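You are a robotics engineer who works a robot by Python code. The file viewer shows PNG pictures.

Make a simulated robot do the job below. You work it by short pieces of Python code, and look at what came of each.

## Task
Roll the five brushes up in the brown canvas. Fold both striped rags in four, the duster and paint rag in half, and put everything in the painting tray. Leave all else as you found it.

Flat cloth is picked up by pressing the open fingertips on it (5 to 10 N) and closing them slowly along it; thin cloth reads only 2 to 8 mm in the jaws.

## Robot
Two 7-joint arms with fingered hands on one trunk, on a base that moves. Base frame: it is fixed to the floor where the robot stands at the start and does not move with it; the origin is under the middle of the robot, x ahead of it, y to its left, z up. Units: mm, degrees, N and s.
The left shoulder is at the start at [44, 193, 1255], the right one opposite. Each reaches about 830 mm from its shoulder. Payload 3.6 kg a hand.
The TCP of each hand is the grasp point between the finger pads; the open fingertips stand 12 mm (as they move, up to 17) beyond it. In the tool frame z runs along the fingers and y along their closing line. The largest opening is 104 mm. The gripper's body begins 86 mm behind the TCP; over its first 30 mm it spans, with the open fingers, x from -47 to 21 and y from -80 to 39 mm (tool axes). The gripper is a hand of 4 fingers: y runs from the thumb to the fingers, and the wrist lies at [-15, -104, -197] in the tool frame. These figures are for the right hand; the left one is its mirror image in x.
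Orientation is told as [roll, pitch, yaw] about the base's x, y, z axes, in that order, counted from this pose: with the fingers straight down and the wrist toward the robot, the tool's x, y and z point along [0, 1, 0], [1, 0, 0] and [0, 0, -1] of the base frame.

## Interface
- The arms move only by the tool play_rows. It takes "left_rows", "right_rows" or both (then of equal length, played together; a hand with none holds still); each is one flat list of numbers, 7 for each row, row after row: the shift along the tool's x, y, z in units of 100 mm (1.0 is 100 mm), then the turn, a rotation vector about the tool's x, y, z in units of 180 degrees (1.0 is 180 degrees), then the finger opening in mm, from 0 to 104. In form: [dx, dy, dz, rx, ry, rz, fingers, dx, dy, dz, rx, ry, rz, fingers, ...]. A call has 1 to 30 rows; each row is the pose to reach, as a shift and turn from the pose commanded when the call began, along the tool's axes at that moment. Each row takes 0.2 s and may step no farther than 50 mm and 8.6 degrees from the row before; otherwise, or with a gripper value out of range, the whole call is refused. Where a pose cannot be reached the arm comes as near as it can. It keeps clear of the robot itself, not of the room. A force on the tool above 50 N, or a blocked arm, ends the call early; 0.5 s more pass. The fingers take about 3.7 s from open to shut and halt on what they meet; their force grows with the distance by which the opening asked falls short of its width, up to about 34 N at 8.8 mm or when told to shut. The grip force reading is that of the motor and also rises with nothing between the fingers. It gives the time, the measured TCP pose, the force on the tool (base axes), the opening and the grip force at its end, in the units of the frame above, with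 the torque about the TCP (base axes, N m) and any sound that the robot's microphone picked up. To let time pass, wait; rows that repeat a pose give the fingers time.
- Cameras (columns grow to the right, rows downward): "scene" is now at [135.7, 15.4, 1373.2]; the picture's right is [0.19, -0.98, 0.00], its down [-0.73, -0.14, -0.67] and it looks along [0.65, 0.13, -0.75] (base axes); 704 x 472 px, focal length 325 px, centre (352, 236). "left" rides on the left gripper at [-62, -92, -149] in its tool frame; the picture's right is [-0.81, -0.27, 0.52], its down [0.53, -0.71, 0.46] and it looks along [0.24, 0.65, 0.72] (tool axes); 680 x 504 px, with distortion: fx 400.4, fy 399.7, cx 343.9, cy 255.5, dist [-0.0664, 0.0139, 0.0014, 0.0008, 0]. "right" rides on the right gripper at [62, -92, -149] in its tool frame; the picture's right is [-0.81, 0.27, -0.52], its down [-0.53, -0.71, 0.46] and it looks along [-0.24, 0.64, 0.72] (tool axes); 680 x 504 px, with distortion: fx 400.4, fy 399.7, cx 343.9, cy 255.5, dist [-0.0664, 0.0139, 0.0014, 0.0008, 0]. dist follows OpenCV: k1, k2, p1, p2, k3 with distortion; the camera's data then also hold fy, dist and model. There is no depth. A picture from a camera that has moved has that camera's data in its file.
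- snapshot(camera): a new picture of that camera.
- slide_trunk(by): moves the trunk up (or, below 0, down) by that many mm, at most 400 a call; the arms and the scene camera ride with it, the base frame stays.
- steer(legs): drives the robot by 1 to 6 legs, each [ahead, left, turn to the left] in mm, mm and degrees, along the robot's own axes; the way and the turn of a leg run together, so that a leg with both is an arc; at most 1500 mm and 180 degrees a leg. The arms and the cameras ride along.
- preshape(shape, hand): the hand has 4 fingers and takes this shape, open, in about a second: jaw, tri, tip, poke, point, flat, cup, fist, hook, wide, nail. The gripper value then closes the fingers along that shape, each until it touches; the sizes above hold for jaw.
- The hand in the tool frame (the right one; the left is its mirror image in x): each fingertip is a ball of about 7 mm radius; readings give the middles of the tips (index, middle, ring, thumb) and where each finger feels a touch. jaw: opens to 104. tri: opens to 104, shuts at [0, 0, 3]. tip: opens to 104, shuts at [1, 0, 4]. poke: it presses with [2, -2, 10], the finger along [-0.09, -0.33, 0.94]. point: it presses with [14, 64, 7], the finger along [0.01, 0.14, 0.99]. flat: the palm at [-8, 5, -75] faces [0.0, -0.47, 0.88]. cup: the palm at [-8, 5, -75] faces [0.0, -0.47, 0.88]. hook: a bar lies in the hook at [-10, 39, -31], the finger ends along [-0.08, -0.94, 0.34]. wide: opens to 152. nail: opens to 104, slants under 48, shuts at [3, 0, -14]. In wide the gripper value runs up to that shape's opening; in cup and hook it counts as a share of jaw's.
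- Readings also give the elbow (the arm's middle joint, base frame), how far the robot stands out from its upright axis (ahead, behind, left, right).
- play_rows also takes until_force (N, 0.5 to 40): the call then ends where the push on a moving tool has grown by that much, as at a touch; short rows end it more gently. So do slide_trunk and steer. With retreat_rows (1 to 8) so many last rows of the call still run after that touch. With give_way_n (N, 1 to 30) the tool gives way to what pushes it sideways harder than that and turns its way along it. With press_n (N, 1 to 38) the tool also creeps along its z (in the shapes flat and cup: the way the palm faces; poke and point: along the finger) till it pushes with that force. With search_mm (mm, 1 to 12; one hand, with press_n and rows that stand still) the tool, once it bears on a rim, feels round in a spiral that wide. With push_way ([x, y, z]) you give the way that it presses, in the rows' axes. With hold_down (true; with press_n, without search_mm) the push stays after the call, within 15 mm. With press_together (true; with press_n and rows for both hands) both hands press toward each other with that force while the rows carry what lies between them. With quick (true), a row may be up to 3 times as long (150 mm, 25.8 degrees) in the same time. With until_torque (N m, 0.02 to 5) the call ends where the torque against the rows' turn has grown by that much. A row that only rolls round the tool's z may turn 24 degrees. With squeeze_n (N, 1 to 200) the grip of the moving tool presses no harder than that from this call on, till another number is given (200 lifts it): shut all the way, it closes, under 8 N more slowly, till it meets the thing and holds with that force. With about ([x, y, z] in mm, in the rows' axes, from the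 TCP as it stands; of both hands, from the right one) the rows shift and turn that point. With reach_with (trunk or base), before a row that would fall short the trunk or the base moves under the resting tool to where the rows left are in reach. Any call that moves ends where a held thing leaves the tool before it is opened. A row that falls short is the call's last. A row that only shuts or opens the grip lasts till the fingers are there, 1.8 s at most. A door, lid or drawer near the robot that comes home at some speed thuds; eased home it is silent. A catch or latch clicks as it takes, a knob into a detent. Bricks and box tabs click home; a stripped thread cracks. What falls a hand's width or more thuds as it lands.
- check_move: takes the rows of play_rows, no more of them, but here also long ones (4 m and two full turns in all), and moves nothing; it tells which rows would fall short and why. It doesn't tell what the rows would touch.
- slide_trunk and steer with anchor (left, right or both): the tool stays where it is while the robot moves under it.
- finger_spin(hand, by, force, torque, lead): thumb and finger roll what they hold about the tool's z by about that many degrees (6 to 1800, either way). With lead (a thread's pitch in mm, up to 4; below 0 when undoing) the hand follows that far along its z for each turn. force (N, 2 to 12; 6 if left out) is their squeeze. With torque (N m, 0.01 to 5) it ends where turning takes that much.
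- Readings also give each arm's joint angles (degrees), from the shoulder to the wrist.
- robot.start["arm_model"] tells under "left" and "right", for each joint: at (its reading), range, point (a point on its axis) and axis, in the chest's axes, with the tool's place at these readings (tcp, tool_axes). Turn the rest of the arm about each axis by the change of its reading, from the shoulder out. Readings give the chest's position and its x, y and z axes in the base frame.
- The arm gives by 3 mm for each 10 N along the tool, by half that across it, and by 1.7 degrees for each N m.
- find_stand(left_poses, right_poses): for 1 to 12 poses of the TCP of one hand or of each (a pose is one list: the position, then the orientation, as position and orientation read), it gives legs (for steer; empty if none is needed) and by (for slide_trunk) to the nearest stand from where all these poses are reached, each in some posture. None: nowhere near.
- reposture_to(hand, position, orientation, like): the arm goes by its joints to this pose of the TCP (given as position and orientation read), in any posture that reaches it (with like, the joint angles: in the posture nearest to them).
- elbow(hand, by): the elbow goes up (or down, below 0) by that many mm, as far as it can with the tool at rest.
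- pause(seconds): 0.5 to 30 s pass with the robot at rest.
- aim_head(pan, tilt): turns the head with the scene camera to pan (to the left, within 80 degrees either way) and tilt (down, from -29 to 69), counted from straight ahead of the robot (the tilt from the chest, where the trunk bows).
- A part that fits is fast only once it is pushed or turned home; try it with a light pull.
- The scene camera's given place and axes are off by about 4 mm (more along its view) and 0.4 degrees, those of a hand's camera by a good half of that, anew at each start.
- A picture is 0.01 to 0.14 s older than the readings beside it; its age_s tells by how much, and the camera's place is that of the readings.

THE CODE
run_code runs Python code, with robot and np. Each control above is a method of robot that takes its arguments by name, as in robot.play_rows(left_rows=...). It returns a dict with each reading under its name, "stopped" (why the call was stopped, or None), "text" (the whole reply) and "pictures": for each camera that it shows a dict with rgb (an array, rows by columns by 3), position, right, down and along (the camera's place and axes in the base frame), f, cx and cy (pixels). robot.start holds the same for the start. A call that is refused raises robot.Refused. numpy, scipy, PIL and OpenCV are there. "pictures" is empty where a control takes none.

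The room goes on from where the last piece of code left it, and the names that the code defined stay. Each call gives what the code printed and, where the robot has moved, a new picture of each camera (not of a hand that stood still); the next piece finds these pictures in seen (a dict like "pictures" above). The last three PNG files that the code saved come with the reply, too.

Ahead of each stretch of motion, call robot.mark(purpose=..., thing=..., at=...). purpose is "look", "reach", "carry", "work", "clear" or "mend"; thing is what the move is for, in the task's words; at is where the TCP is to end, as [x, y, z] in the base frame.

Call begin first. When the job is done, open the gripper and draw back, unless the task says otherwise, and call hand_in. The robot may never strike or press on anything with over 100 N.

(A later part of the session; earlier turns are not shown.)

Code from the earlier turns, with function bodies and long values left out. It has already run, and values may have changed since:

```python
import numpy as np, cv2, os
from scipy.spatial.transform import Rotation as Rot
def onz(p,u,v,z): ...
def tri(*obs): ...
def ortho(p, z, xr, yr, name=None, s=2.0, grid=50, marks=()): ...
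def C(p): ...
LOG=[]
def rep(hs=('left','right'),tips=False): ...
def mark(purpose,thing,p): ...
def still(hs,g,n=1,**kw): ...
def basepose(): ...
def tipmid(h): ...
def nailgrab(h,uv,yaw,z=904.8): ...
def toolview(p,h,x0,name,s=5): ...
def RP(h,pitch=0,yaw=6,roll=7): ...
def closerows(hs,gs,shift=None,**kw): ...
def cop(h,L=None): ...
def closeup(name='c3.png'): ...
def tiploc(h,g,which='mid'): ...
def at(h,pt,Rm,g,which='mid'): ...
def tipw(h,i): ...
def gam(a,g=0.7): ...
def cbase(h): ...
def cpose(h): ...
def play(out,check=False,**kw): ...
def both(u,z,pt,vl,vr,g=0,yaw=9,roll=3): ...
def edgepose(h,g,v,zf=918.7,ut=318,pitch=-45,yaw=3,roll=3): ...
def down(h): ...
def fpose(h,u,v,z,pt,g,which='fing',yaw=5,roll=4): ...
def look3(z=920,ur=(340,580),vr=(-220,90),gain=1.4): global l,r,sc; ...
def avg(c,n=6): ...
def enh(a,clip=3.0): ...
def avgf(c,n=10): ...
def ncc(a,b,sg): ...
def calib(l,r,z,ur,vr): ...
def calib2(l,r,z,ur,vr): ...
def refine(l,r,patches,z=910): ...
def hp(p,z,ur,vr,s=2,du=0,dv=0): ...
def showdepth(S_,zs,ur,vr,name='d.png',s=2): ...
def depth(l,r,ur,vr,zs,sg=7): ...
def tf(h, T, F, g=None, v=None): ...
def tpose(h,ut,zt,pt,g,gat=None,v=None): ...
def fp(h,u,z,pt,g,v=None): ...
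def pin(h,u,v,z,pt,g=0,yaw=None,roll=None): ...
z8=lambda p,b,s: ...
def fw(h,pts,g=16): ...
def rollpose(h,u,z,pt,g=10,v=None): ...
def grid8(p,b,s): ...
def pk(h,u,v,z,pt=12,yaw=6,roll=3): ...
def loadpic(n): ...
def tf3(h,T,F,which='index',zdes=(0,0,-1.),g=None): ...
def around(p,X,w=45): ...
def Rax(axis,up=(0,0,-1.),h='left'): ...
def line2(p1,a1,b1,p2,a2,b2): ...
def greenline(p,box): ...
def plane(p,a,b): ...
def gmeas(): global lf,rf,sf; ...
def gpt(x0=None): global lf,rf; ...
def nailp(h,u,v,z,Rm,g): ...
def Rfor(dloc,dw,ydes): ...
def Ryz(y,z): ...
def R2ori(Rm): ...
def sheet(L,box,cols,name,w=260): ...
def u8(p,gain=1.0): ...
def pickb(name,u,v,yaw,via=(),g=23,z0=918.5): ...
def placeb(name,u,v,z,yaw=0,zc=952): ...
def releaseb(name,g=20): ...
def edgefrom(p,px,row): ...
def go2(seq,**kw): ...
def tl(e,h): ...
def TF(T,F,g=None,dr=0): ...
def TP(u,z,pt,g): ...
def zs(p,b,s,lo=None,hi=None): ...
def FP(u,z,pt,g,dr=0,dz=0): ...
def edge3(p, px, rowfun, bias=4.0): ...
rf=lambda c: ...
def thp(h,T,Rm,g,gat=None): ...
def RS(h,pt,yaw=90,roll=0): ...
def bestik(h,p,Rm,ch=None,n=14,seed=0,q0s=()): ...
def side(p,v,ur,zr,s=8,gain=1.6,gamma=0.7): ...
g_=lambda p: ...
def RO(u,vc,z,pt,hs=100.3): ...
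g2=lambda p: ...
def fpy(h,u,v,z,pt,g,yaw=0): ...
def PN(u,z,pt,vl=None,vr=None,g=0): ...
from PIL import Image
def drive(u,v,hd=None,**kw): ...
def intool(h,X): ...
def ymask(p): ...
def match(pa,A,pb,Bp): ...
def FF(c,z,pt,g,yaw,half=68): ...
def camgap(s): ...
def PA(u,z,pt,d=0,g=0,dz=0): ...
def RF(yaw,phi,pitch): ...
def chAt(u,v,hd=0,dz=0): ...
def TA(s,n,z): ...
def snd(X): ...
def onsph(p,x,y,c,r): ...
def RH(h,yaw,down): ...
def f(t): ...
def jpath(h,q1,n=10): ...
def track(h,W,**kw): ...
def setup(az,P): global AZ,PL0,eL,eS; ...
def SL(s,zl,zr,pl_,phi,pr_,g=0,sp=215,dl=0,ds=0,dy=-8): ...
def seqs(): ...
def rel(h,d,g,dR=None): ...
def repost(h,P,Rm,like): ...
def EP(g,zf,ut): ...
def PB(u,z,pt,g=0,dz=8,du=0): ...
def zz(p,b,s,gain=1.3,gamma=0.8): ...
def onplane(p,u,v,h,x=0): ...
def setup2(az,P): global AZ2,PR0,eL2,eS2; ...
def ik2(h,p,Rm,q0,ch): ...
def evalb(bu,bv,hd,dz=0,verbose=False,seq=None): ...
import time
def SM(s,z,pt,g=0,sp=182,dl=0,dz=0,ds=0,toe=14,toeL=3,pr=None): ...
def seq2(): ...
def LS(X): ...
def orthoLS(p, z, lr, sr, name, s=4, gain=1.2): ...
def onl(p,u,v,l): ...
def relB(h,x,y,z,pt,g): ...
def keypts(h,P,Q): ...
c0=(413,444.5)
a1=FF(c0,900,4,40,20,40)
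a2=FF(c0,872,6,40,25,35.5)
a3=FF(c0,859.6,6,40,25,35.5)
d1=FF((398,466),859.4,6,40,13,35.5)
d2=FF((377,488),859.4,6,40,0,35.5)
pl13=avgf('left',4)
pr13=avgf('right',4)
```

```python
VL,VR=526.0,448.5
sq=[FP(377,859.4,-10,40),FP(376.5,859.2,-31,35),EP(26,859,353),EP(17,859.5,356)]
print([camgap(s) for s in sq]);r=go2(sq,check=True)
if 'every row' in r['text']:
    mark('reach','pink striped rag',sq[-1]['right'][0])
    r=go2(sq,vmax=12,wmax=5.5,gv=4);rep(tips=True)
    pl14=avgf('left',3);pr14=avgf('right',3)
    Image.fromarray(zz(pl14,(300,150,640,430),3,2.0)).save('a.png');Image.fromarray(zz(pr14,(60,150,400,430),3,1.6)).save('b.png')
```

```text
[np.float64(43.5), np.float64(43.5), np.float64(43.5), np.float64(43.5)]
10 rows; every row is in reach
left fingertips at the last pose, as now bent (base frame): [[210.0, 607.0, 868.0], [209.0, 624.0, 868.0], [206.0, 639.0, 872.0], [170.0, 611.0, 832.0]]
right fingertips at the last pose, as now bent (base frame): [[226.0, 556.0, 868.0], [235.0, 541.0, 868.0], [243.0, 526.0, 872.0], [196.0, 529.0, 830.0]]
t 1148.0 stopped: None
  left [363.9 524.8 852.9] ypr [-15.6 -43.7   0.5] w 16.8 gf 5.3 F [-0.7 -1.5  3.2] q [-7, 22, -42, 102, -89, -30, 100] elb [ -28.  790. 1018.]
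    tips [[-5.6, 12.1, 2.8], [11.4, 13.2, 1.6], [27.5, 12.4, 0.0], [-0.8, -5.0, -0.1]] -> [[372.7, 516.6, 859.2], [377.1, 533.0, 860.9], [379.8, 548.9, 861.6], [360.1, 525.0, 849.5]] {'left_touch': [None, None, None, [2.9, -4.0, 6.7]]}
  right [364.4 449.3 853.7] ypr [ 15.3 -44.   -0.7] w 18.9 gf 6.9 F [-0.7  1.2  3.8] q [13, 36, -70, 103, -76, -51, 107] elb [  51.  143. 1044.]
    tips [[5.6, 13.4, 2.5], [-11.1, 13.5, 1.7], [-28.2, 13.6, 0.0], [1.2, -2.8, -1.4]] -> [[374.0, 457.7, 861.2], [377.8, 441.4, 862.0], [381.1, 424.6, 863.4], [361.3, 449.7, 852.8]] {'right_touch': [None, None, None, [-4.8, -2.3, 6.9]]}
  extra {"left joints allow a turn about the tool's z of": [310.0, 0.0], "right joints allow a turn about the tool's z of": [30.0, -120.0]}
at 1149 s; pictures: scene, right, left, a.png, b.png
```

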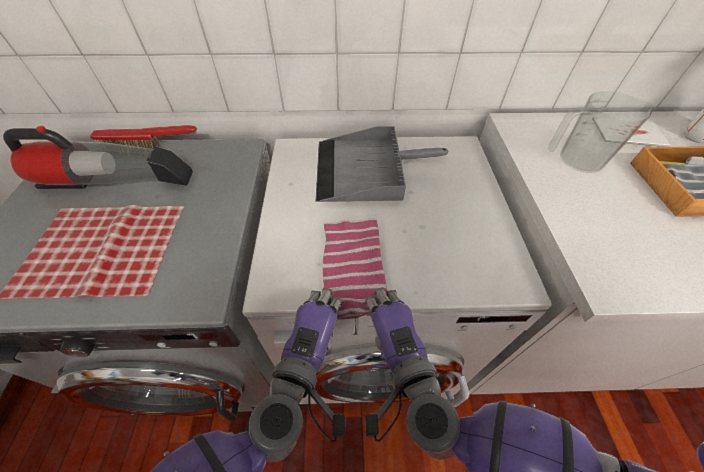

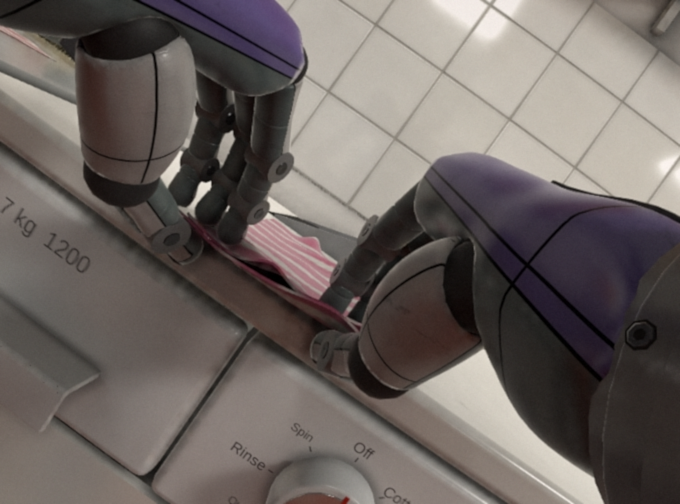

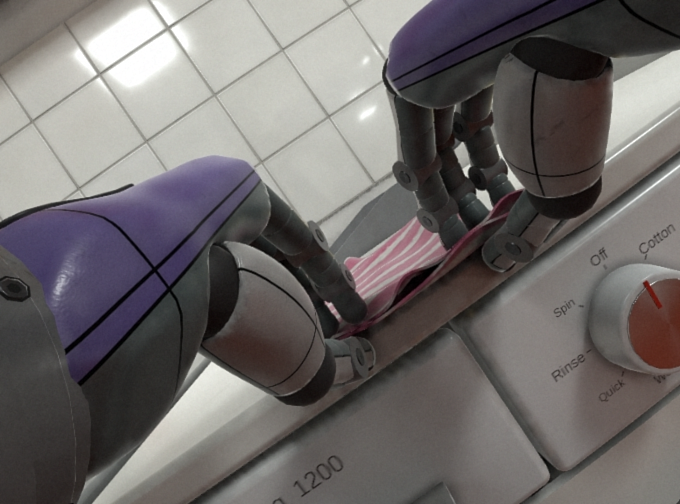

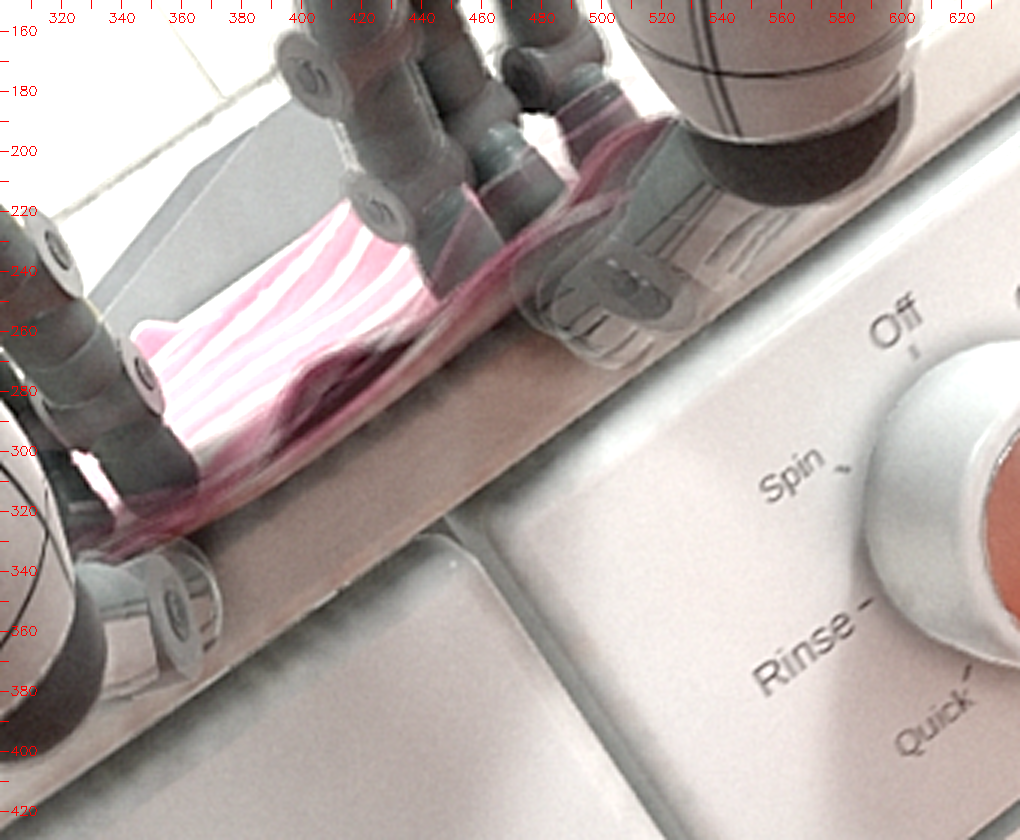

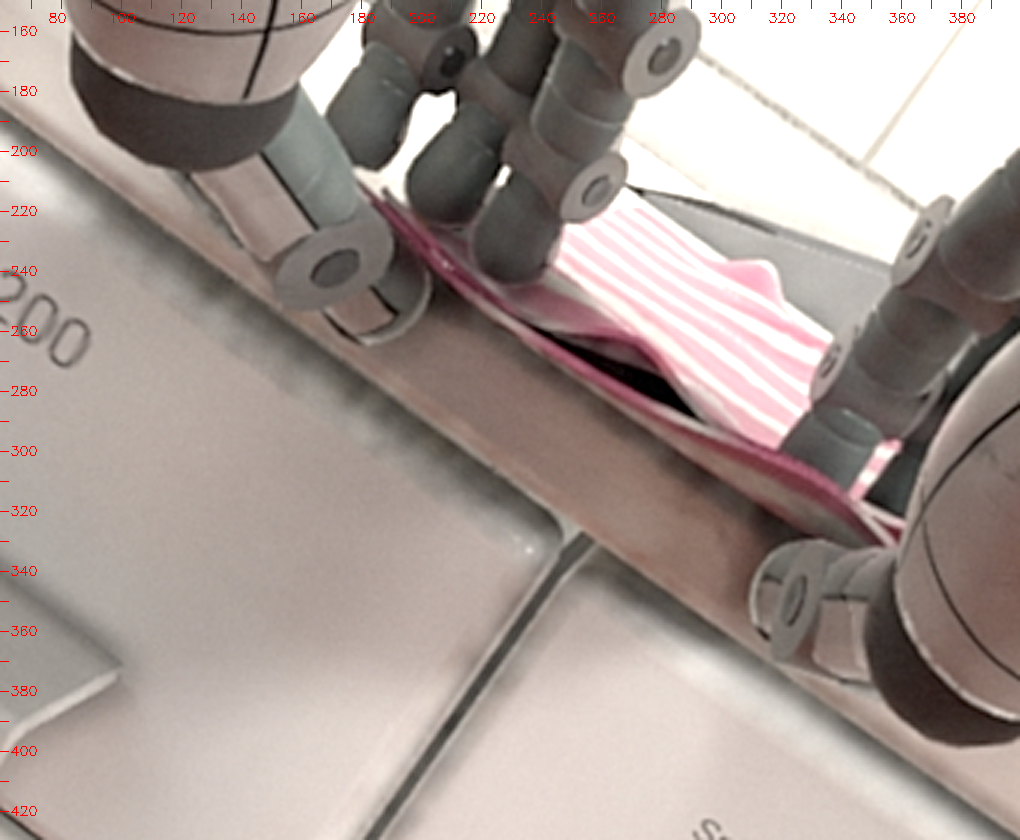

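```python
VL,VR=524.5,448.0
e=EP(0,863.5,354.5);print(camgap(e))
mark('reach','pink striped rag',e['right'][0])
r=go2([e],n=4,ease=False,squeeze_n=18);still(['left','right'],0,3);rep(tips=True)
pl14=avgf('left',3);pr14=avgf('right',3)
Image.fromarray(zz(pl14,(300,150,640,430),3,2.0)).save('a.png');Image.fromarray(zz(pr14,(60,150,400,430),3,1.6)).save('b.png')
```

```text
42.5
t 1150.9 stopped: None
  left [358.5 525.  862.7] ypr [-15.3 -44.    0.8] w 1.8 gf 18.1 F [ 1.1 -0.4  0.9] q [-7, 24, -45, 105, -86, -34, 98] elb [ -24.  800. 1021.]
    tips [[-5.3, 8.1, 2.8], [9.8, 5.1, 4.3], [27.1, 2.0, 0.6], [-0.2, -8.1, 1.8]] -> [[364.6, 517.8, 866.3], [367.4, 532.7, 863.2], [367.2, 550.7, 863.9], [354.0, 526.0, 855.8]] {}
  right [358.4 447.8 862.4] ypr [ 15.3 -43.8  -0.7] w 5.9 gf 18.2 F [0.2 0.2 0.8] q [12, 37, -70, 106, -75, -52, 105] elb [  47.  138. 1047.]
    tips [[7.1, 10.5, 4.1], [-10.7, 8.9, 3.2], [-27.9, 6.5, -0.5], [1.0, -1.9, -0.7]] -> [[366.7, 457.4, 866.6], [369.5, 439.7, 866.3], [369.7, 422.0, 867.5], [356.4, 448.3, 861.6]] {}
  extra {'left_mean force': [1.19, 0.03, 0.84], 'right_mean force': [0.26, 0.18, 0.68], "left joints allow a turn about the tool's z of": [300.0, 0.0], "right joints allow a turn about the tool's z of": [30.0, -130.0]}
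at 1151 s; pictures: scene, right, left, a.png, b.png
```

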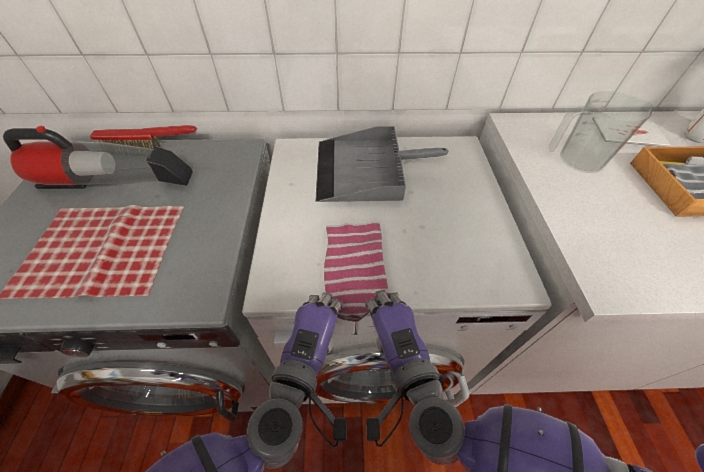

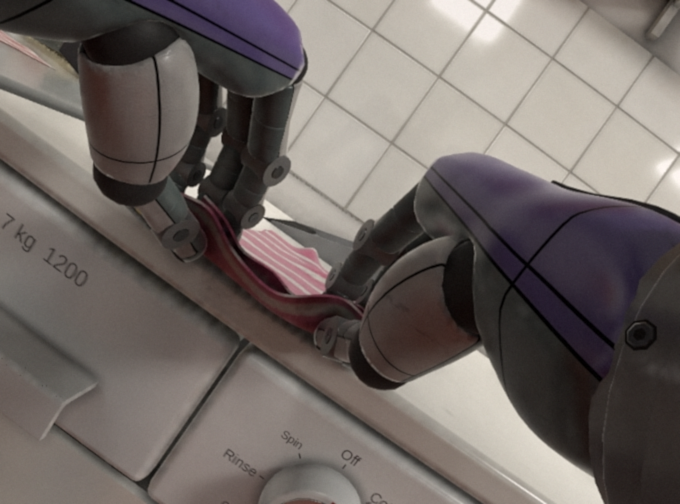

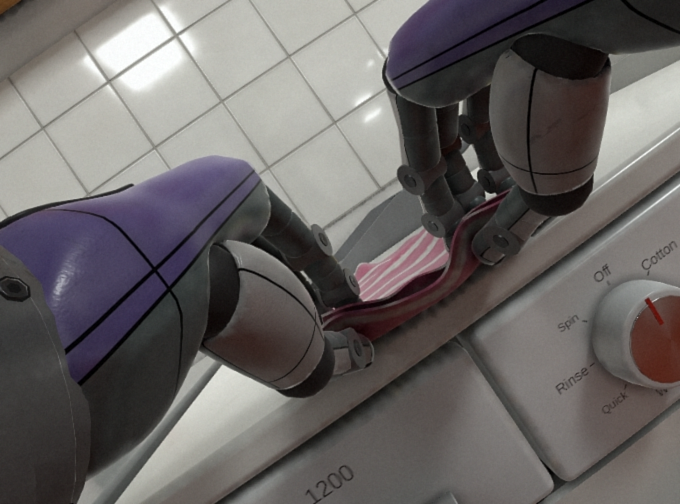

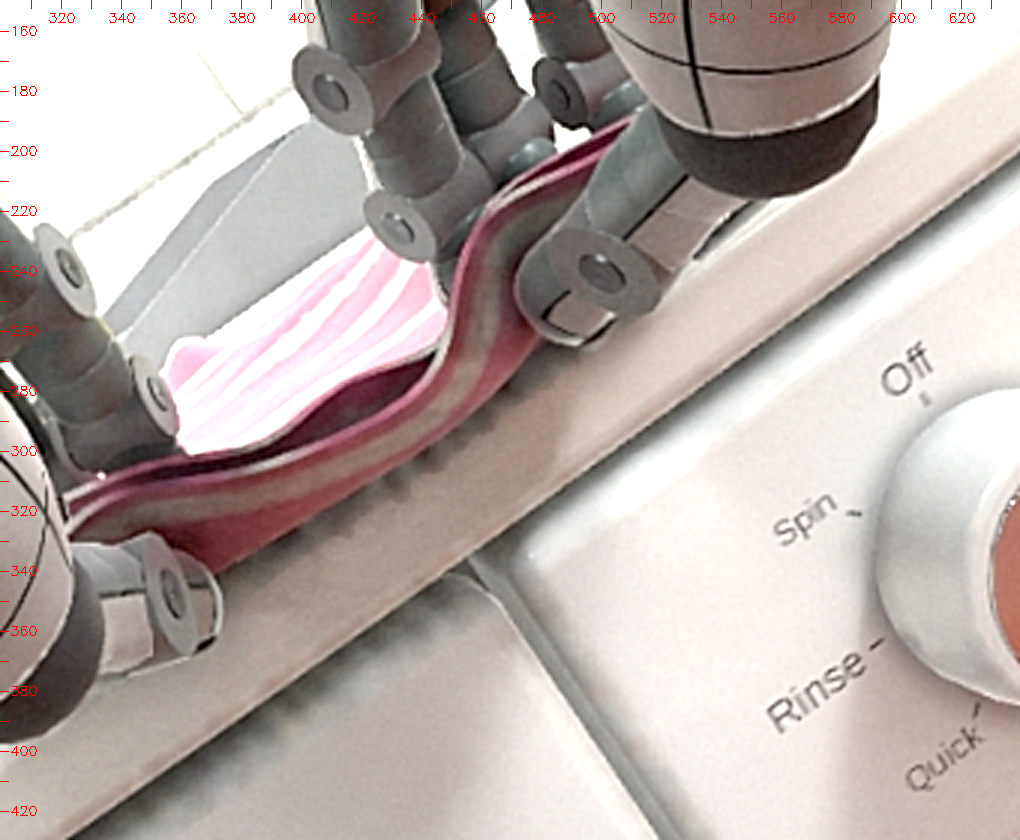

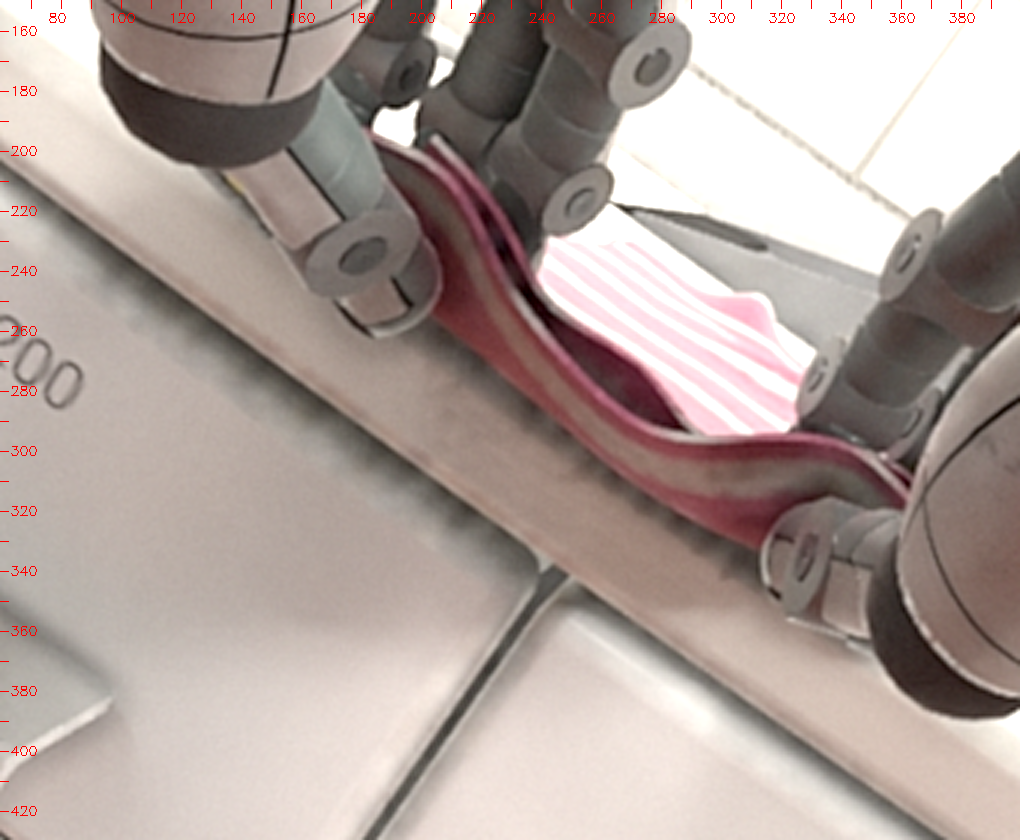

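```python
YR=[12,10];VL,VR=523.8,449.2
sq=[PN(368,895,-41),PN(420,1030,-32),PN(505,1205,-22)]
print([camgap(s) for s in sq],[(s['left'][0]-s['right'][0]).round(1) for s in sq]);r=go2(sq,check=True)
if 'every row' in r['text']:
    mark('carry','pink striped rag',sq[-1]['right'][0])
    r=go2(sq,vmax=28);rep(tips=True)
```

```text
[np.float64(45.0), np.float64(45.0), np.float64(45.0)] [array([ 0. , 75.6,  0. ]), array([ 0. , 75.6,  0. ]), array([ 0. , 75.6,  0. ])]
11 rows; every row is in reach
left fingertips at the last pose, as now bent (base frame): [[329.0, 646.0, 1209.0], [326.0, 663.0, 1206.0], [321.0, 679.0, 1206.0], [314.0, 652.0, 1203.0]]
right fingertips at the last pose, as now bent (base frame): [[349.0, 593.0, 1208.0], [357.0, 577.0, 1207.0], [363.0, 560.0, 1207.0], [341.0, 581.0, 1207.0]]
t 1154.7 stopped: None
  left [ 503.1  523.2 1208.6] ypr [-13.2 -21.3  -5. ] w 1.0 gf 18.4 F [ 0.4 -0.5  0.7] q [56, 16, -31, 123, 21, -98, 35] elb [ 271.  756. 1126.]
    tips [[-6.4, 8.1, 3.9], [11.2, 5.3, 4.5], [27.1, 2.0, 0.6], [0.6, -6.7, 1.6]] -> [[510.1, 514.7, 1208.4], [512.3, 532.1, 1205.4], [512.1, 548.8, 1206.6], [497.7, 524.9, 1204.6]] {}
  right [ 503.6  449.2 1207. ] ypr [ 13.  -21.3   5.1] w 5.6 gf 18.2 F [0.3 0.  0.2] q [69, 33, -48, 123, 34, -86, 52] elb [ 266.  149. 1196.]
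    tips [[7.1, 10.5, 4.1], [-11.9, 7.9, 2.0], [-27.9, 6.5, -0.5], [2.1, -2.0, -0.7]] -> [[512.7, 458.9, 1207.6], [514.5, 439.7, 1207.0], [516.5, 423.6, 1207.5], [501.0, 450.6, 1207.1]] {}
  extra {"left joints allow a turn about the tool's z of": [220.0, -30.0], "right joints allow a turn about the tool's z of": [40.0, -220.0]}
at 1155 s; pictures: scene, right, left
```

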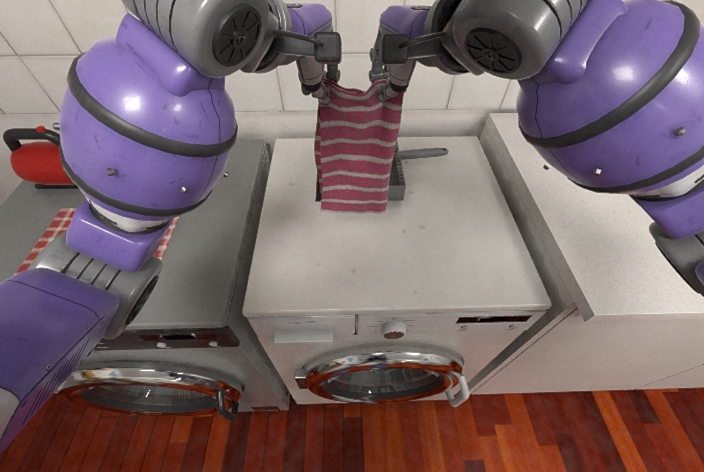

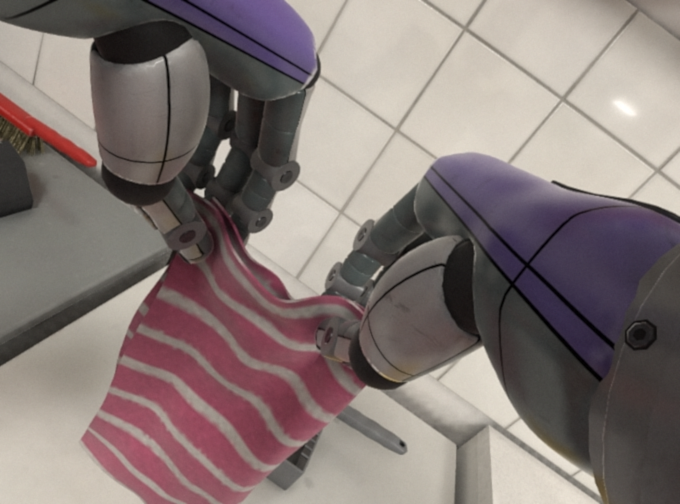

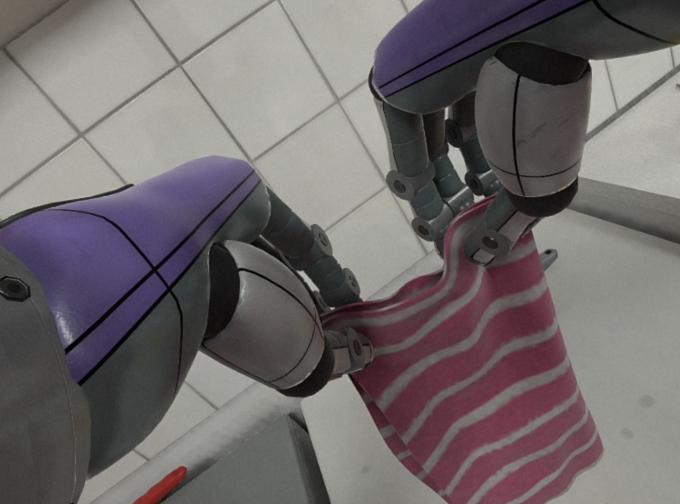

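```python
mark('carry','pink striped rag',(588,-447,1207))
drive(98,-395,0);rep()
time.sleep(1.0)
ps15=avgf('scene',4);pl15=avgf('left',3);pr15=avgf('right',3)
```

```text
[87.92124841823804, -893.6370370998386, 0.9] None (np.float64(88.9), np.float64(-382.8), -0.4)
t 1163.2 stopped: None
  left [ 578.1 -350.6 1208.4] ypr [-12.7 -21.4  -5. ] w 1.0 gf 17.6 F [ 0.4 -0.6  0.8] q [56, 16, -31, 123, 21, -98, 35] elb [ 344. -119. 1126.]
  right [ 578.6 -424.9 1207.2] ypr [ 13.4 -21.4   5.1] w 5.6 gf 18.1 F [0.3 0.1 0.2] q [69, 33, -48, 123, 34, -86, 52] elb [ 343. -727. 1196.]
at 1164 s; pictures: scene, right, left
```

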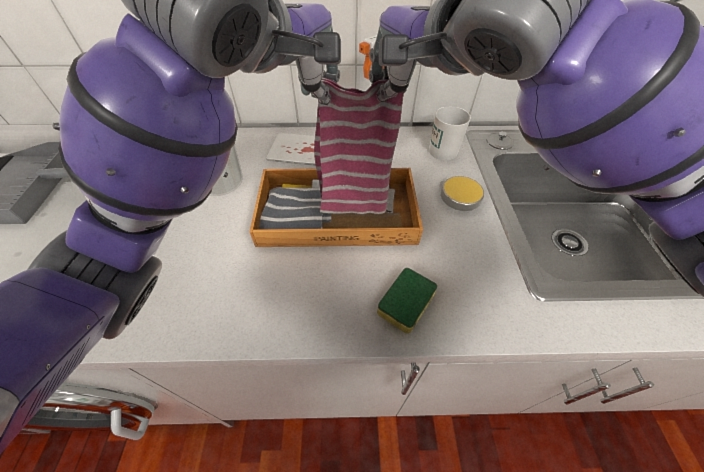

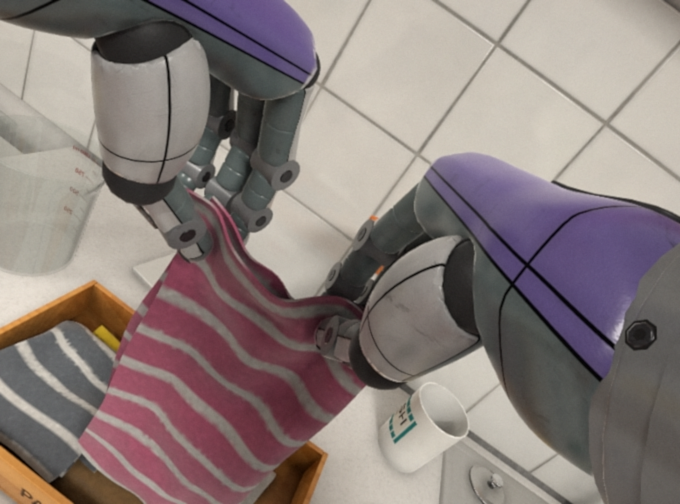

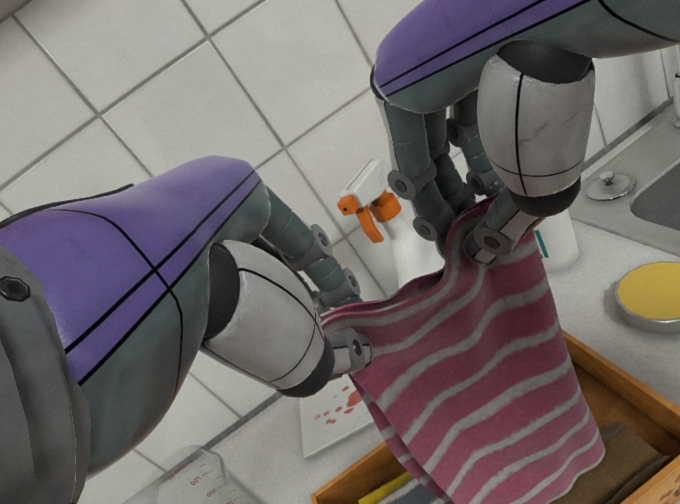

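```python
Image.fromarray(zz(ps15,(240,20,440,260),4.4,1.2)).save('a.png')
Image.fromarray(zz(pr15,(0,280,360,504),3,1.4)).save('b.png')
Image.fromarray(zz(pl15,(320,140,680,504),2.8,1.8)).save('c.png')
print('nozzle',tri((pl15,345,205),(ps15,364.5,46)),'trigger',tri((pl15,378,240),(ps15,367,77)))
print('BL',tri((pr15,81,440),(ps15,320.5,210)),'BR',tri((pl15,604,455),(ps15,386,211)))
```

```text
nozzle (array([ 913.5, -414.7, 1128.3]), [1.1, 1.1]) trigger (array([ 824.8, -416.4, 1105.7]), [1.6, 1.6])
BL (array([ 578.3, -326.4,  984.6]), [0.9, 0.9]) BR (array([ 573.5, -443.8,  984. ]), [3.3, 3.3])
at 1164 s; pictures: a.png, b.png, c.png
```

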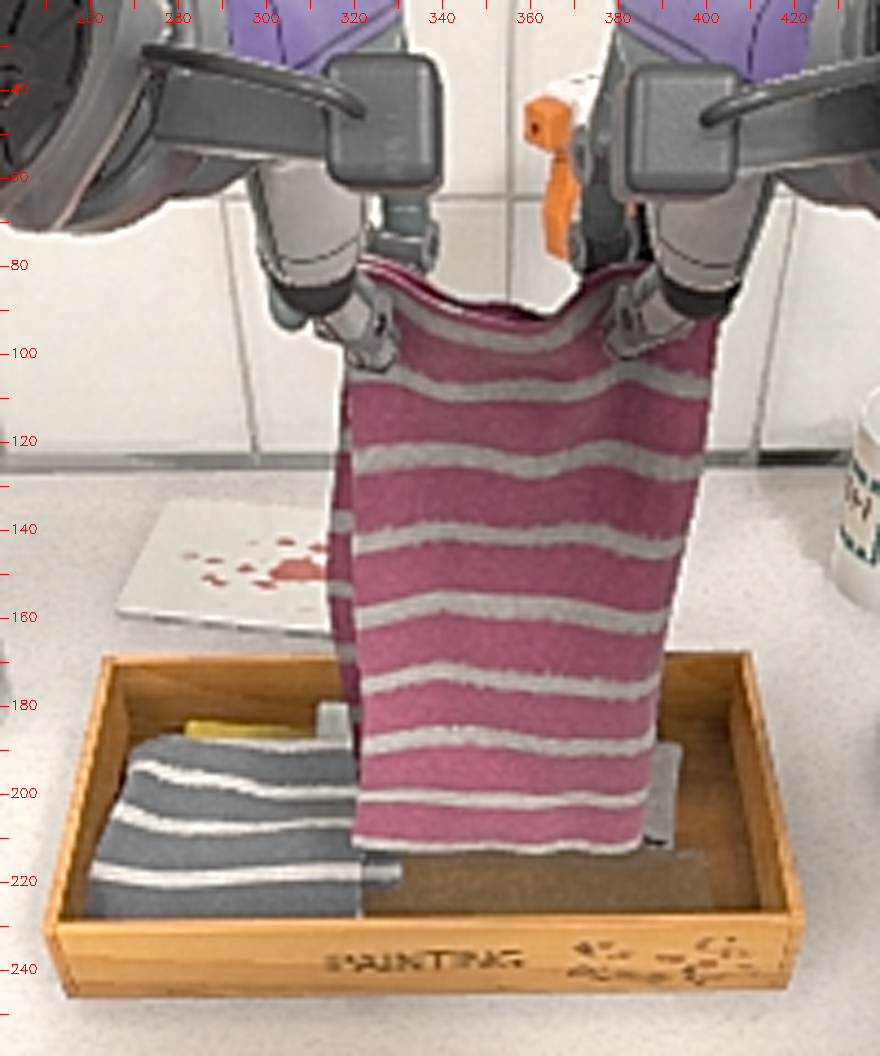

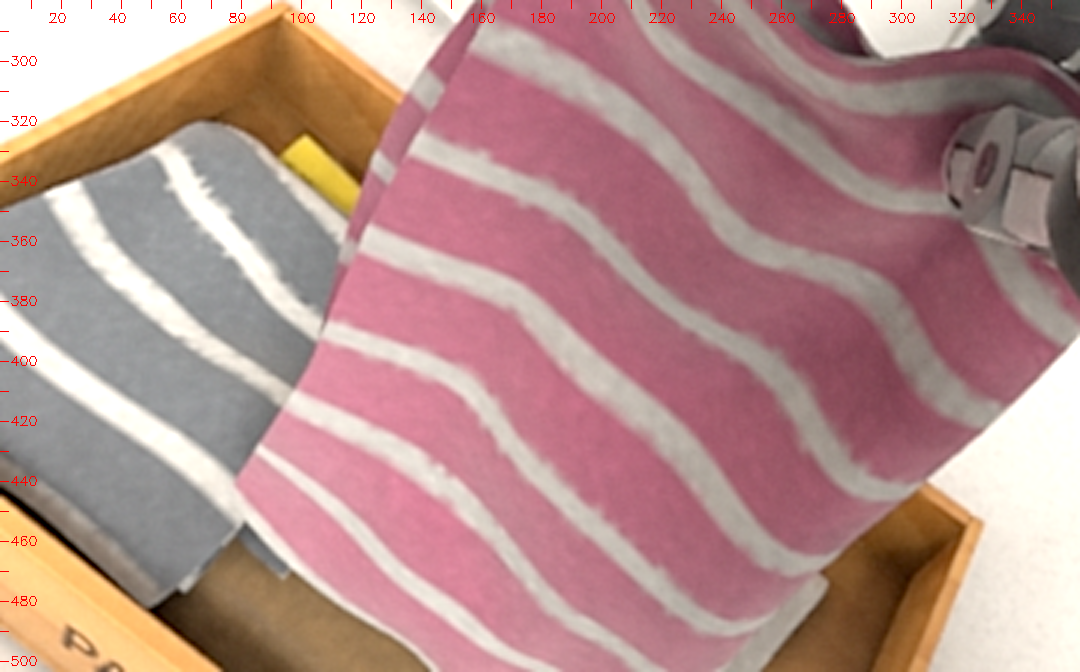

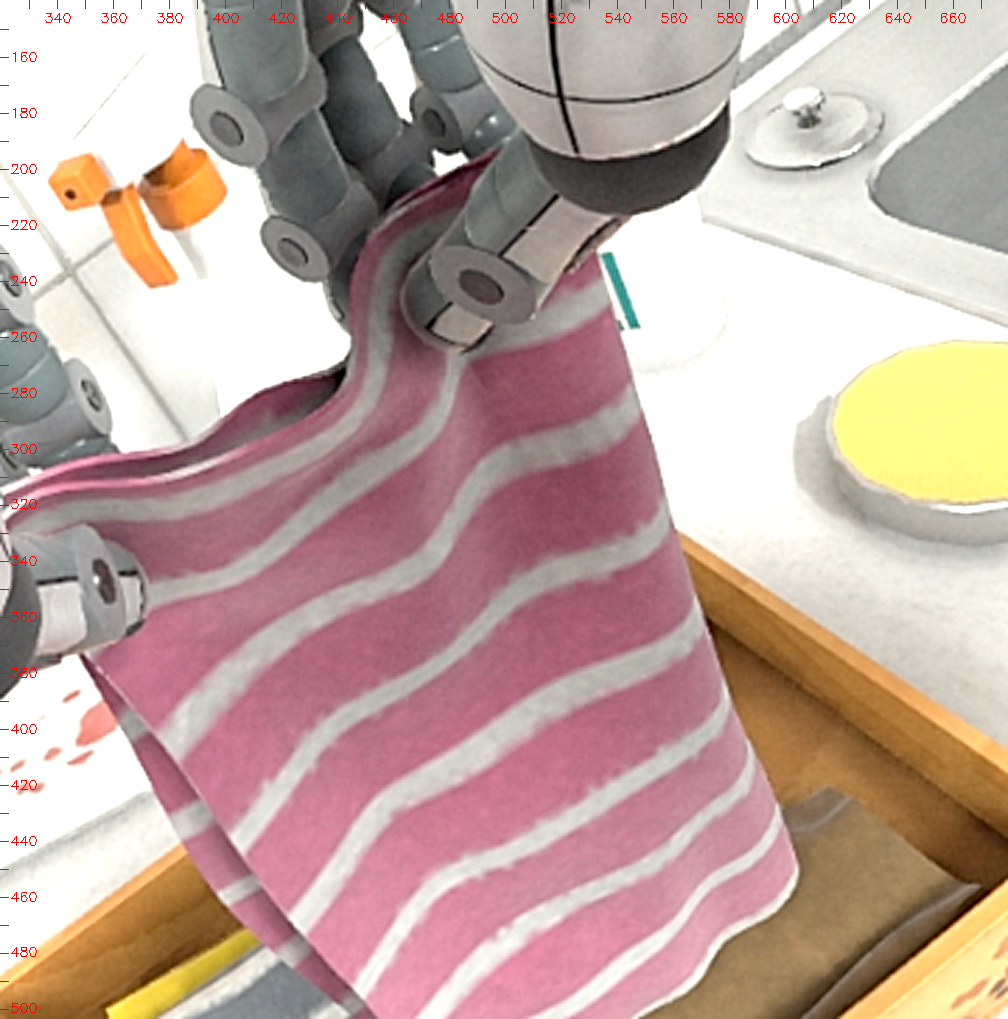

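```python
bu,bv,bh=basepose();Q=Rot.from_euler('z',-0.6-bh,degrees=True).as_matrix()
old=dict(ps15);old['position']=Q@(np.array(ps15['position'])-[bu,bv,0])+[100.6,-242.4,0]
for k in('right','down','along'): old[k]=Q@np.array(ps15[k])
print('nozzle',tri((old,439,48),(ps15,364,47)),'trigger',tri((old,437,79),(ps15,367,77)))
VL,VR=-376.5,-451.0
sq=[PB(574,1184,-20,dz=0),PB(585,1169,-20,dz=0),PB(606,1155,-20,dz=0),PB(637,1123,-20,dz=0),PB(666,1087,-20,dz=0),PB(686,1057,-20,dz=0)]
fb=[PB(655,1024,-26,dz=0),PB(622,994,-33,dz=0),PB(592,972,-39,dz=0)]
r=go2(sq+fb,check=True)
for h in('left','right'): track(h,[w[h] for w in sq+fb])
```

```text
nozzle (array([ 824.7, -409.7, 1164.3]), [1.0, 1.0]) trigger (array([ 822.6, -417.2, 1108.7]), [0.4, 0.4])
10 rows; every row is in reach
left fingertips at the last pose, as now bent (base frame): [[685.0, -185.0, 977.0], [682.0, -168.0, 974.0], [677.0, -152.0, 975.0], [672.0, -179.0, 969.0]]
right fingertips at the last pose, as now bent (base frame): [[704.0, -240.0, 977.0], [712.0, -256.0, 978.0], [719.0, -272.0, 978.0], [697.0, -250.0, 973.0]]
[ 574. -369. 1198.] [55, 14, -33, 123, 19, -98, 36] 0.0 wrist [ 420. -300. 1344.] elb [ 344. -131. 1122.]
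[ 583. -376. 1173.] [53, 14, -35, 120, 17, -94, 36] 0.0 wrist [ 431. -306. 1322.] elb [ 336. -132. 1111.]
[ 613. -376. 1150.] [52, 14, -35, 113, 17, -87, 34] 0.0 wrist [ 462. -306. 1299.] elb [ 333. -130. 1109.]
[ 640. -376. 1122.] [51, 14, -36, 106, 16, -79, 33] 0.0 wrist [ 488. -306. 1270.] elb [ 328. -132. 1103.]
[ 664. -376. 1092.] [50, 14, -37, 99, 15, -72, 32] 0.0 wrist [ 512. -306. 1240.] elb [ 326. -134. 1100.]
[ 685. -376. 1059.] [50, 13, -38, 92, 15, -65, 31] 0.0 wrist [ 533. -306. 1208.] elb [ 325. -138. 1098.]
[ 659. -376. 1031.] [42, 15, -39, 98, 6, -59, 34] 0.0 wrist [ 495. -306. 1166.] elb [ 290. -126. 1069.]
[ 630. -376. 1005.] [32, 16, -39, 104, -5, -52, 38] 0.0 wrist [ 453. -306. 1122.] elb [ 247. -119. 1042.]
[ 605. -376.  984.] [24, 16, -39, 106, -16, -45, 41] 0.0 wrist [ 418. -306. 1085.] elb [ 206. -118. 1024.]
[ 590. -376.  974.] [19, 16, -38, 107, -23, -41, 43] 0.0 wrist [ 399. -306. 1066.] elb [ 182. -120. 1016.]
[ 574. -444. 1198.] [67, 37, -46, 125, 36, -85, 51] 0.0 wrist [ 420. -514. 1344.] elb [ 331. -744. 1192.]
[ 582. -452. 1173.] [64, 38, -47, 123, 34, -81, 50] 0.0 wrist [ 431. -521. 1322.] elb [ 321. -750. 1182.]
[ 613. -452. 1150.] [63, 36, -48, 116, 32, -75, 47] 0.0 wrist [ 462. -521. 1299.] elb [ 322. -742. 1174.]
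[ 640. -452. 1122.] [61, 34, -49, 109, 30, -69, 45] 0.0 wrist [ 488. -521. 1270.] elb [ 322. -733. 1164.]
[ 664. -452. 1092.] [59, 32, -50, 102, 29, -62, 43] 0.0 wrist [ 512. -521. 1240.] elb [ 323. -723. 1154.]
[ 685. -452. 1060.] [58, 30, -52, 94, 27, -56, 41] 0.0 wrist [ 533. -521. 1208.] elb [ 324. -711. 1146.]
[ 659. -452. 1031.] [50, 32, -51, 101, 16, -52, 46] 0.0 wrist [ 495. -521. 1166.] elb [ 292. -723. 1117.]
[ 630. -452. 1005.] [39, 33, -49, 106, 1, -47, 51] 0.0 wrist [ 453. -521. 1122.] elb [ 253. -728. 1088.]
[ 605. -452.  984.] [29, 33, -46, 109, -12, -42, 55] 0.0 wrist [ 418. -521. 1085.] elb [ 214. -727. 1064.]
[ 590. -452.  974.] [24, 32, -44, 110, -20, -39, 57] 0.0 wrist [ 399. -521. 1066.] elb [ 191. -723. 1052.]
at 1164 s; pictures: scene
```

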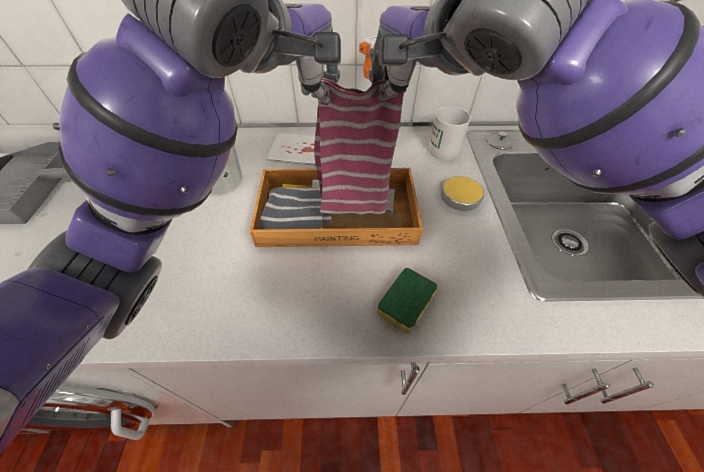

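```python
mark('work','pink striped rag',sq[-1]['right'][0])
r=go2(sq,vmax=13);rep()
ps16=avgf('scene',5);pl16=avgf('left',3);pr16=avgf('right',3)
Image.fromarray(zz(ps16,(240,120,440,260),5,1.2)).save('a.png')
```

```text
t 1167.6 stopped: None
  left [ 685.2 -376.2 1059.7] ypr [-12.9 -19.6  -5.5] w 1.4 gf 17.6 F [ 0.2 -0.6  0.9] q [50, 12, -36, 91, 14, -65, 29] elb [ 323. -142. 1096.]
  right [ 684.5 -452.2 1059.9] ypr [ 12.8 -19.6   5.5] w 5.6 gf 17.6 F [-0.   0.2  0.2] q [59, 30, -52, 94, 27, -56, 41] elb [ 324. -713. 1148.]
  extra {"left joints allow a turn about the tool's z of": [110.0, -60.0], "right joints allow a turn about the tool's z of": [70.0, -110.0]}
at 1168 s; pictures: scene, right, left, a.png
```

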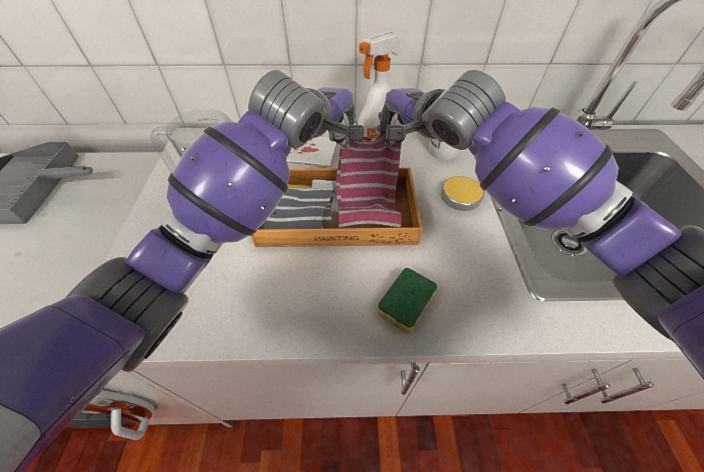

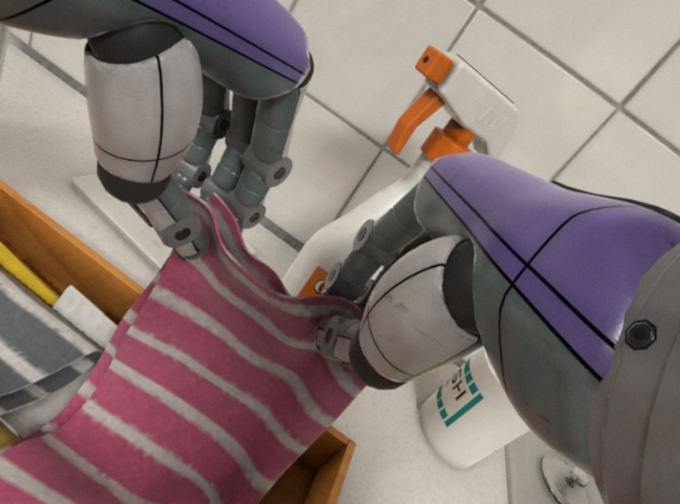

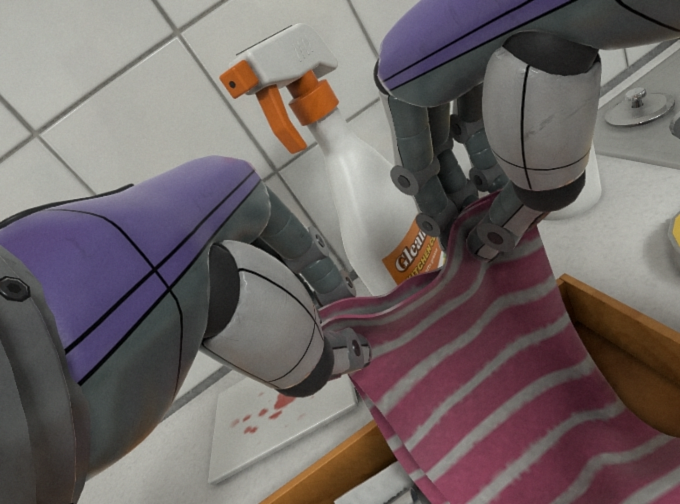

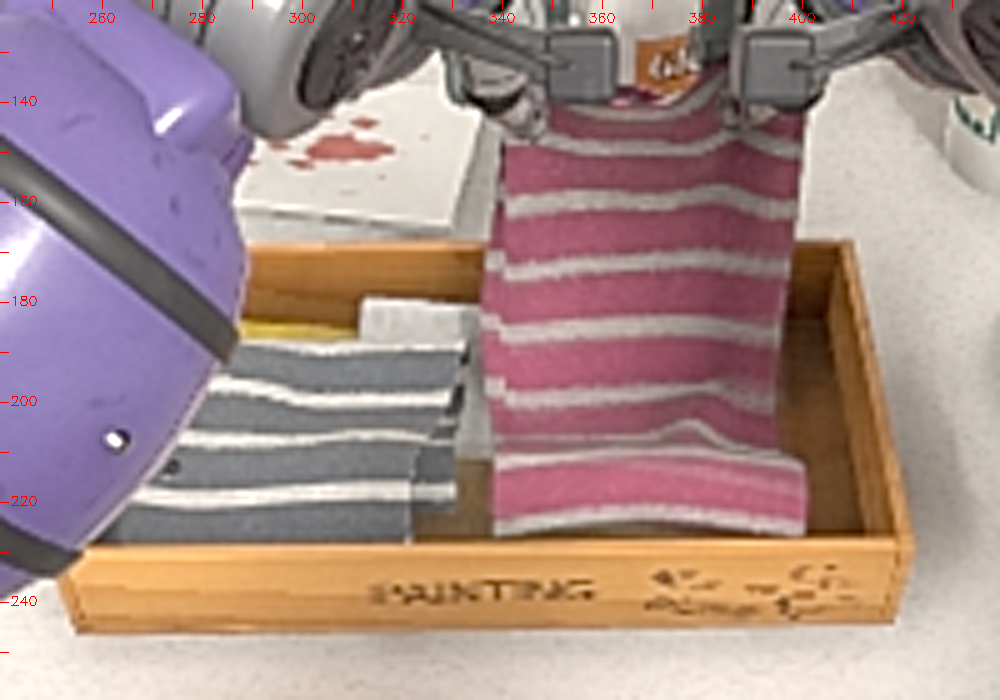

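```python
for q in[(338.5,226.8),(368,224),(400.5,226.5)]: print([onz(ps16,*q,z).round(1).tolist() for z in(946,953)])
print('tray rim inner',onz(ps16,370,227.5,962))
for nm,a,b in(('s2',(187,257),(340,147)),('s3',(152,293),(340.5,161)),('s4',(127,330),(340.5,174)),('s5',(110,365),(340.5,187)),('s6',(85,405),(340.5,200)),('s7',(43,435),(339,209))):
    print(nm,tri((pr16,*a),(ps16,*b)))
```

```text
[[569.4, -359.1, 946.0], [563.6, -359.5, 953.0]]
[[575.8, -415.8, 946.0], [570.0, -415.3, 953.0]]
[[569.0, -477.6, 946.0], [563.2, -476.2, 953.0]]
tray rim inner [ 553.92577005 -417.95405143  962.        ]
s2 (array([ 702.8, -363.2, 1027.6]), [1.9, 1.9])
s3 (array([ 679.5, -363.9, 1013.4]), [0.8, 0.8])
s4 (array([ 670.2, -363.1,  989. ]), [0.3, 0.3])
s5 (array([ 668.4, -361.7,  956.1]), [0.4, 0.4])
s6 (array([ 656.3, -361.6,  929.5]), [0.3, 0.3])
s7 (array([ 632.2, -358.8,  927.7]), [0.3, 0.3])
at 1168 s; pictures: none, as the robot has not moved
```

```python
fb=[PB(657,1024,-26,dz=0),PB(622,993,-33,dz=0),PB(590,971,-39,dz=0)]
mark('work','pink striped rag',fb[-1]['right'][0])
r=go2(fb,vmax=13);rep(tips=True)
ps17=avgf('scene',4);pl17=avgf('left',3);pr17=avgf('right',3)
Image.fromarray(zz(pl17,(300,120,680,450),2.7,1.9)).save('a.png');Image.fromarray(zz(pr17,(20,120,420,450),2.6,1.5)).save('b.png')
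```

```text
t 1171.2 stopped: None
  left [ 587.7 -376.3  973.8] ypr [-15.5 -38.   -0.3] w 1.0 gf 17.7 F [ 1.  -0.1  0.7] q [18, 16, -38, 108, -23, -40, 42] elb [ 178. -122. 1014.]
    tips [[-4.9, 8.6, 3.4], [10.4, 4.3, 6.0], [27.1, 2.0, 0.6], [0.6, -6.7, 1.6]] -> [[594.9, -383.4, 976.4], [597.3, -368.2, 971.7], [596.9, -350.7, 974.4], [583.7, -374.6, 968.4]] {}
  right [ 588.1 -451.1  973.2] ypr [ 15.2 -37.8   0.9] w 5.6 gf 18.3 F [ 0.6 -0.5  0.3] q [25, 34, -46, 110, -21, -39, 60] elb [ 195. -729. 1057.]
    tips [[7.1, 10.5, 4.1], [-11.9, 7.9, 2.0], [-27.9, 6.5, -0.5], [2.1, -2.0, -0.7]] -> [[596.6, -441.3, 976.5], [598.5, -460.5, 976.3], [600.3, -476.6, 977.2], [585.6, -449.6, 972.6]] {}
  extra {"left joints allow a turn about the tool's z of": [100.0, -20.0], "right joints allow a turn about the tool's z of": [60.0, -310.0]}
at 1171 s; pictures: scene, right, left, a.png, b.png
```

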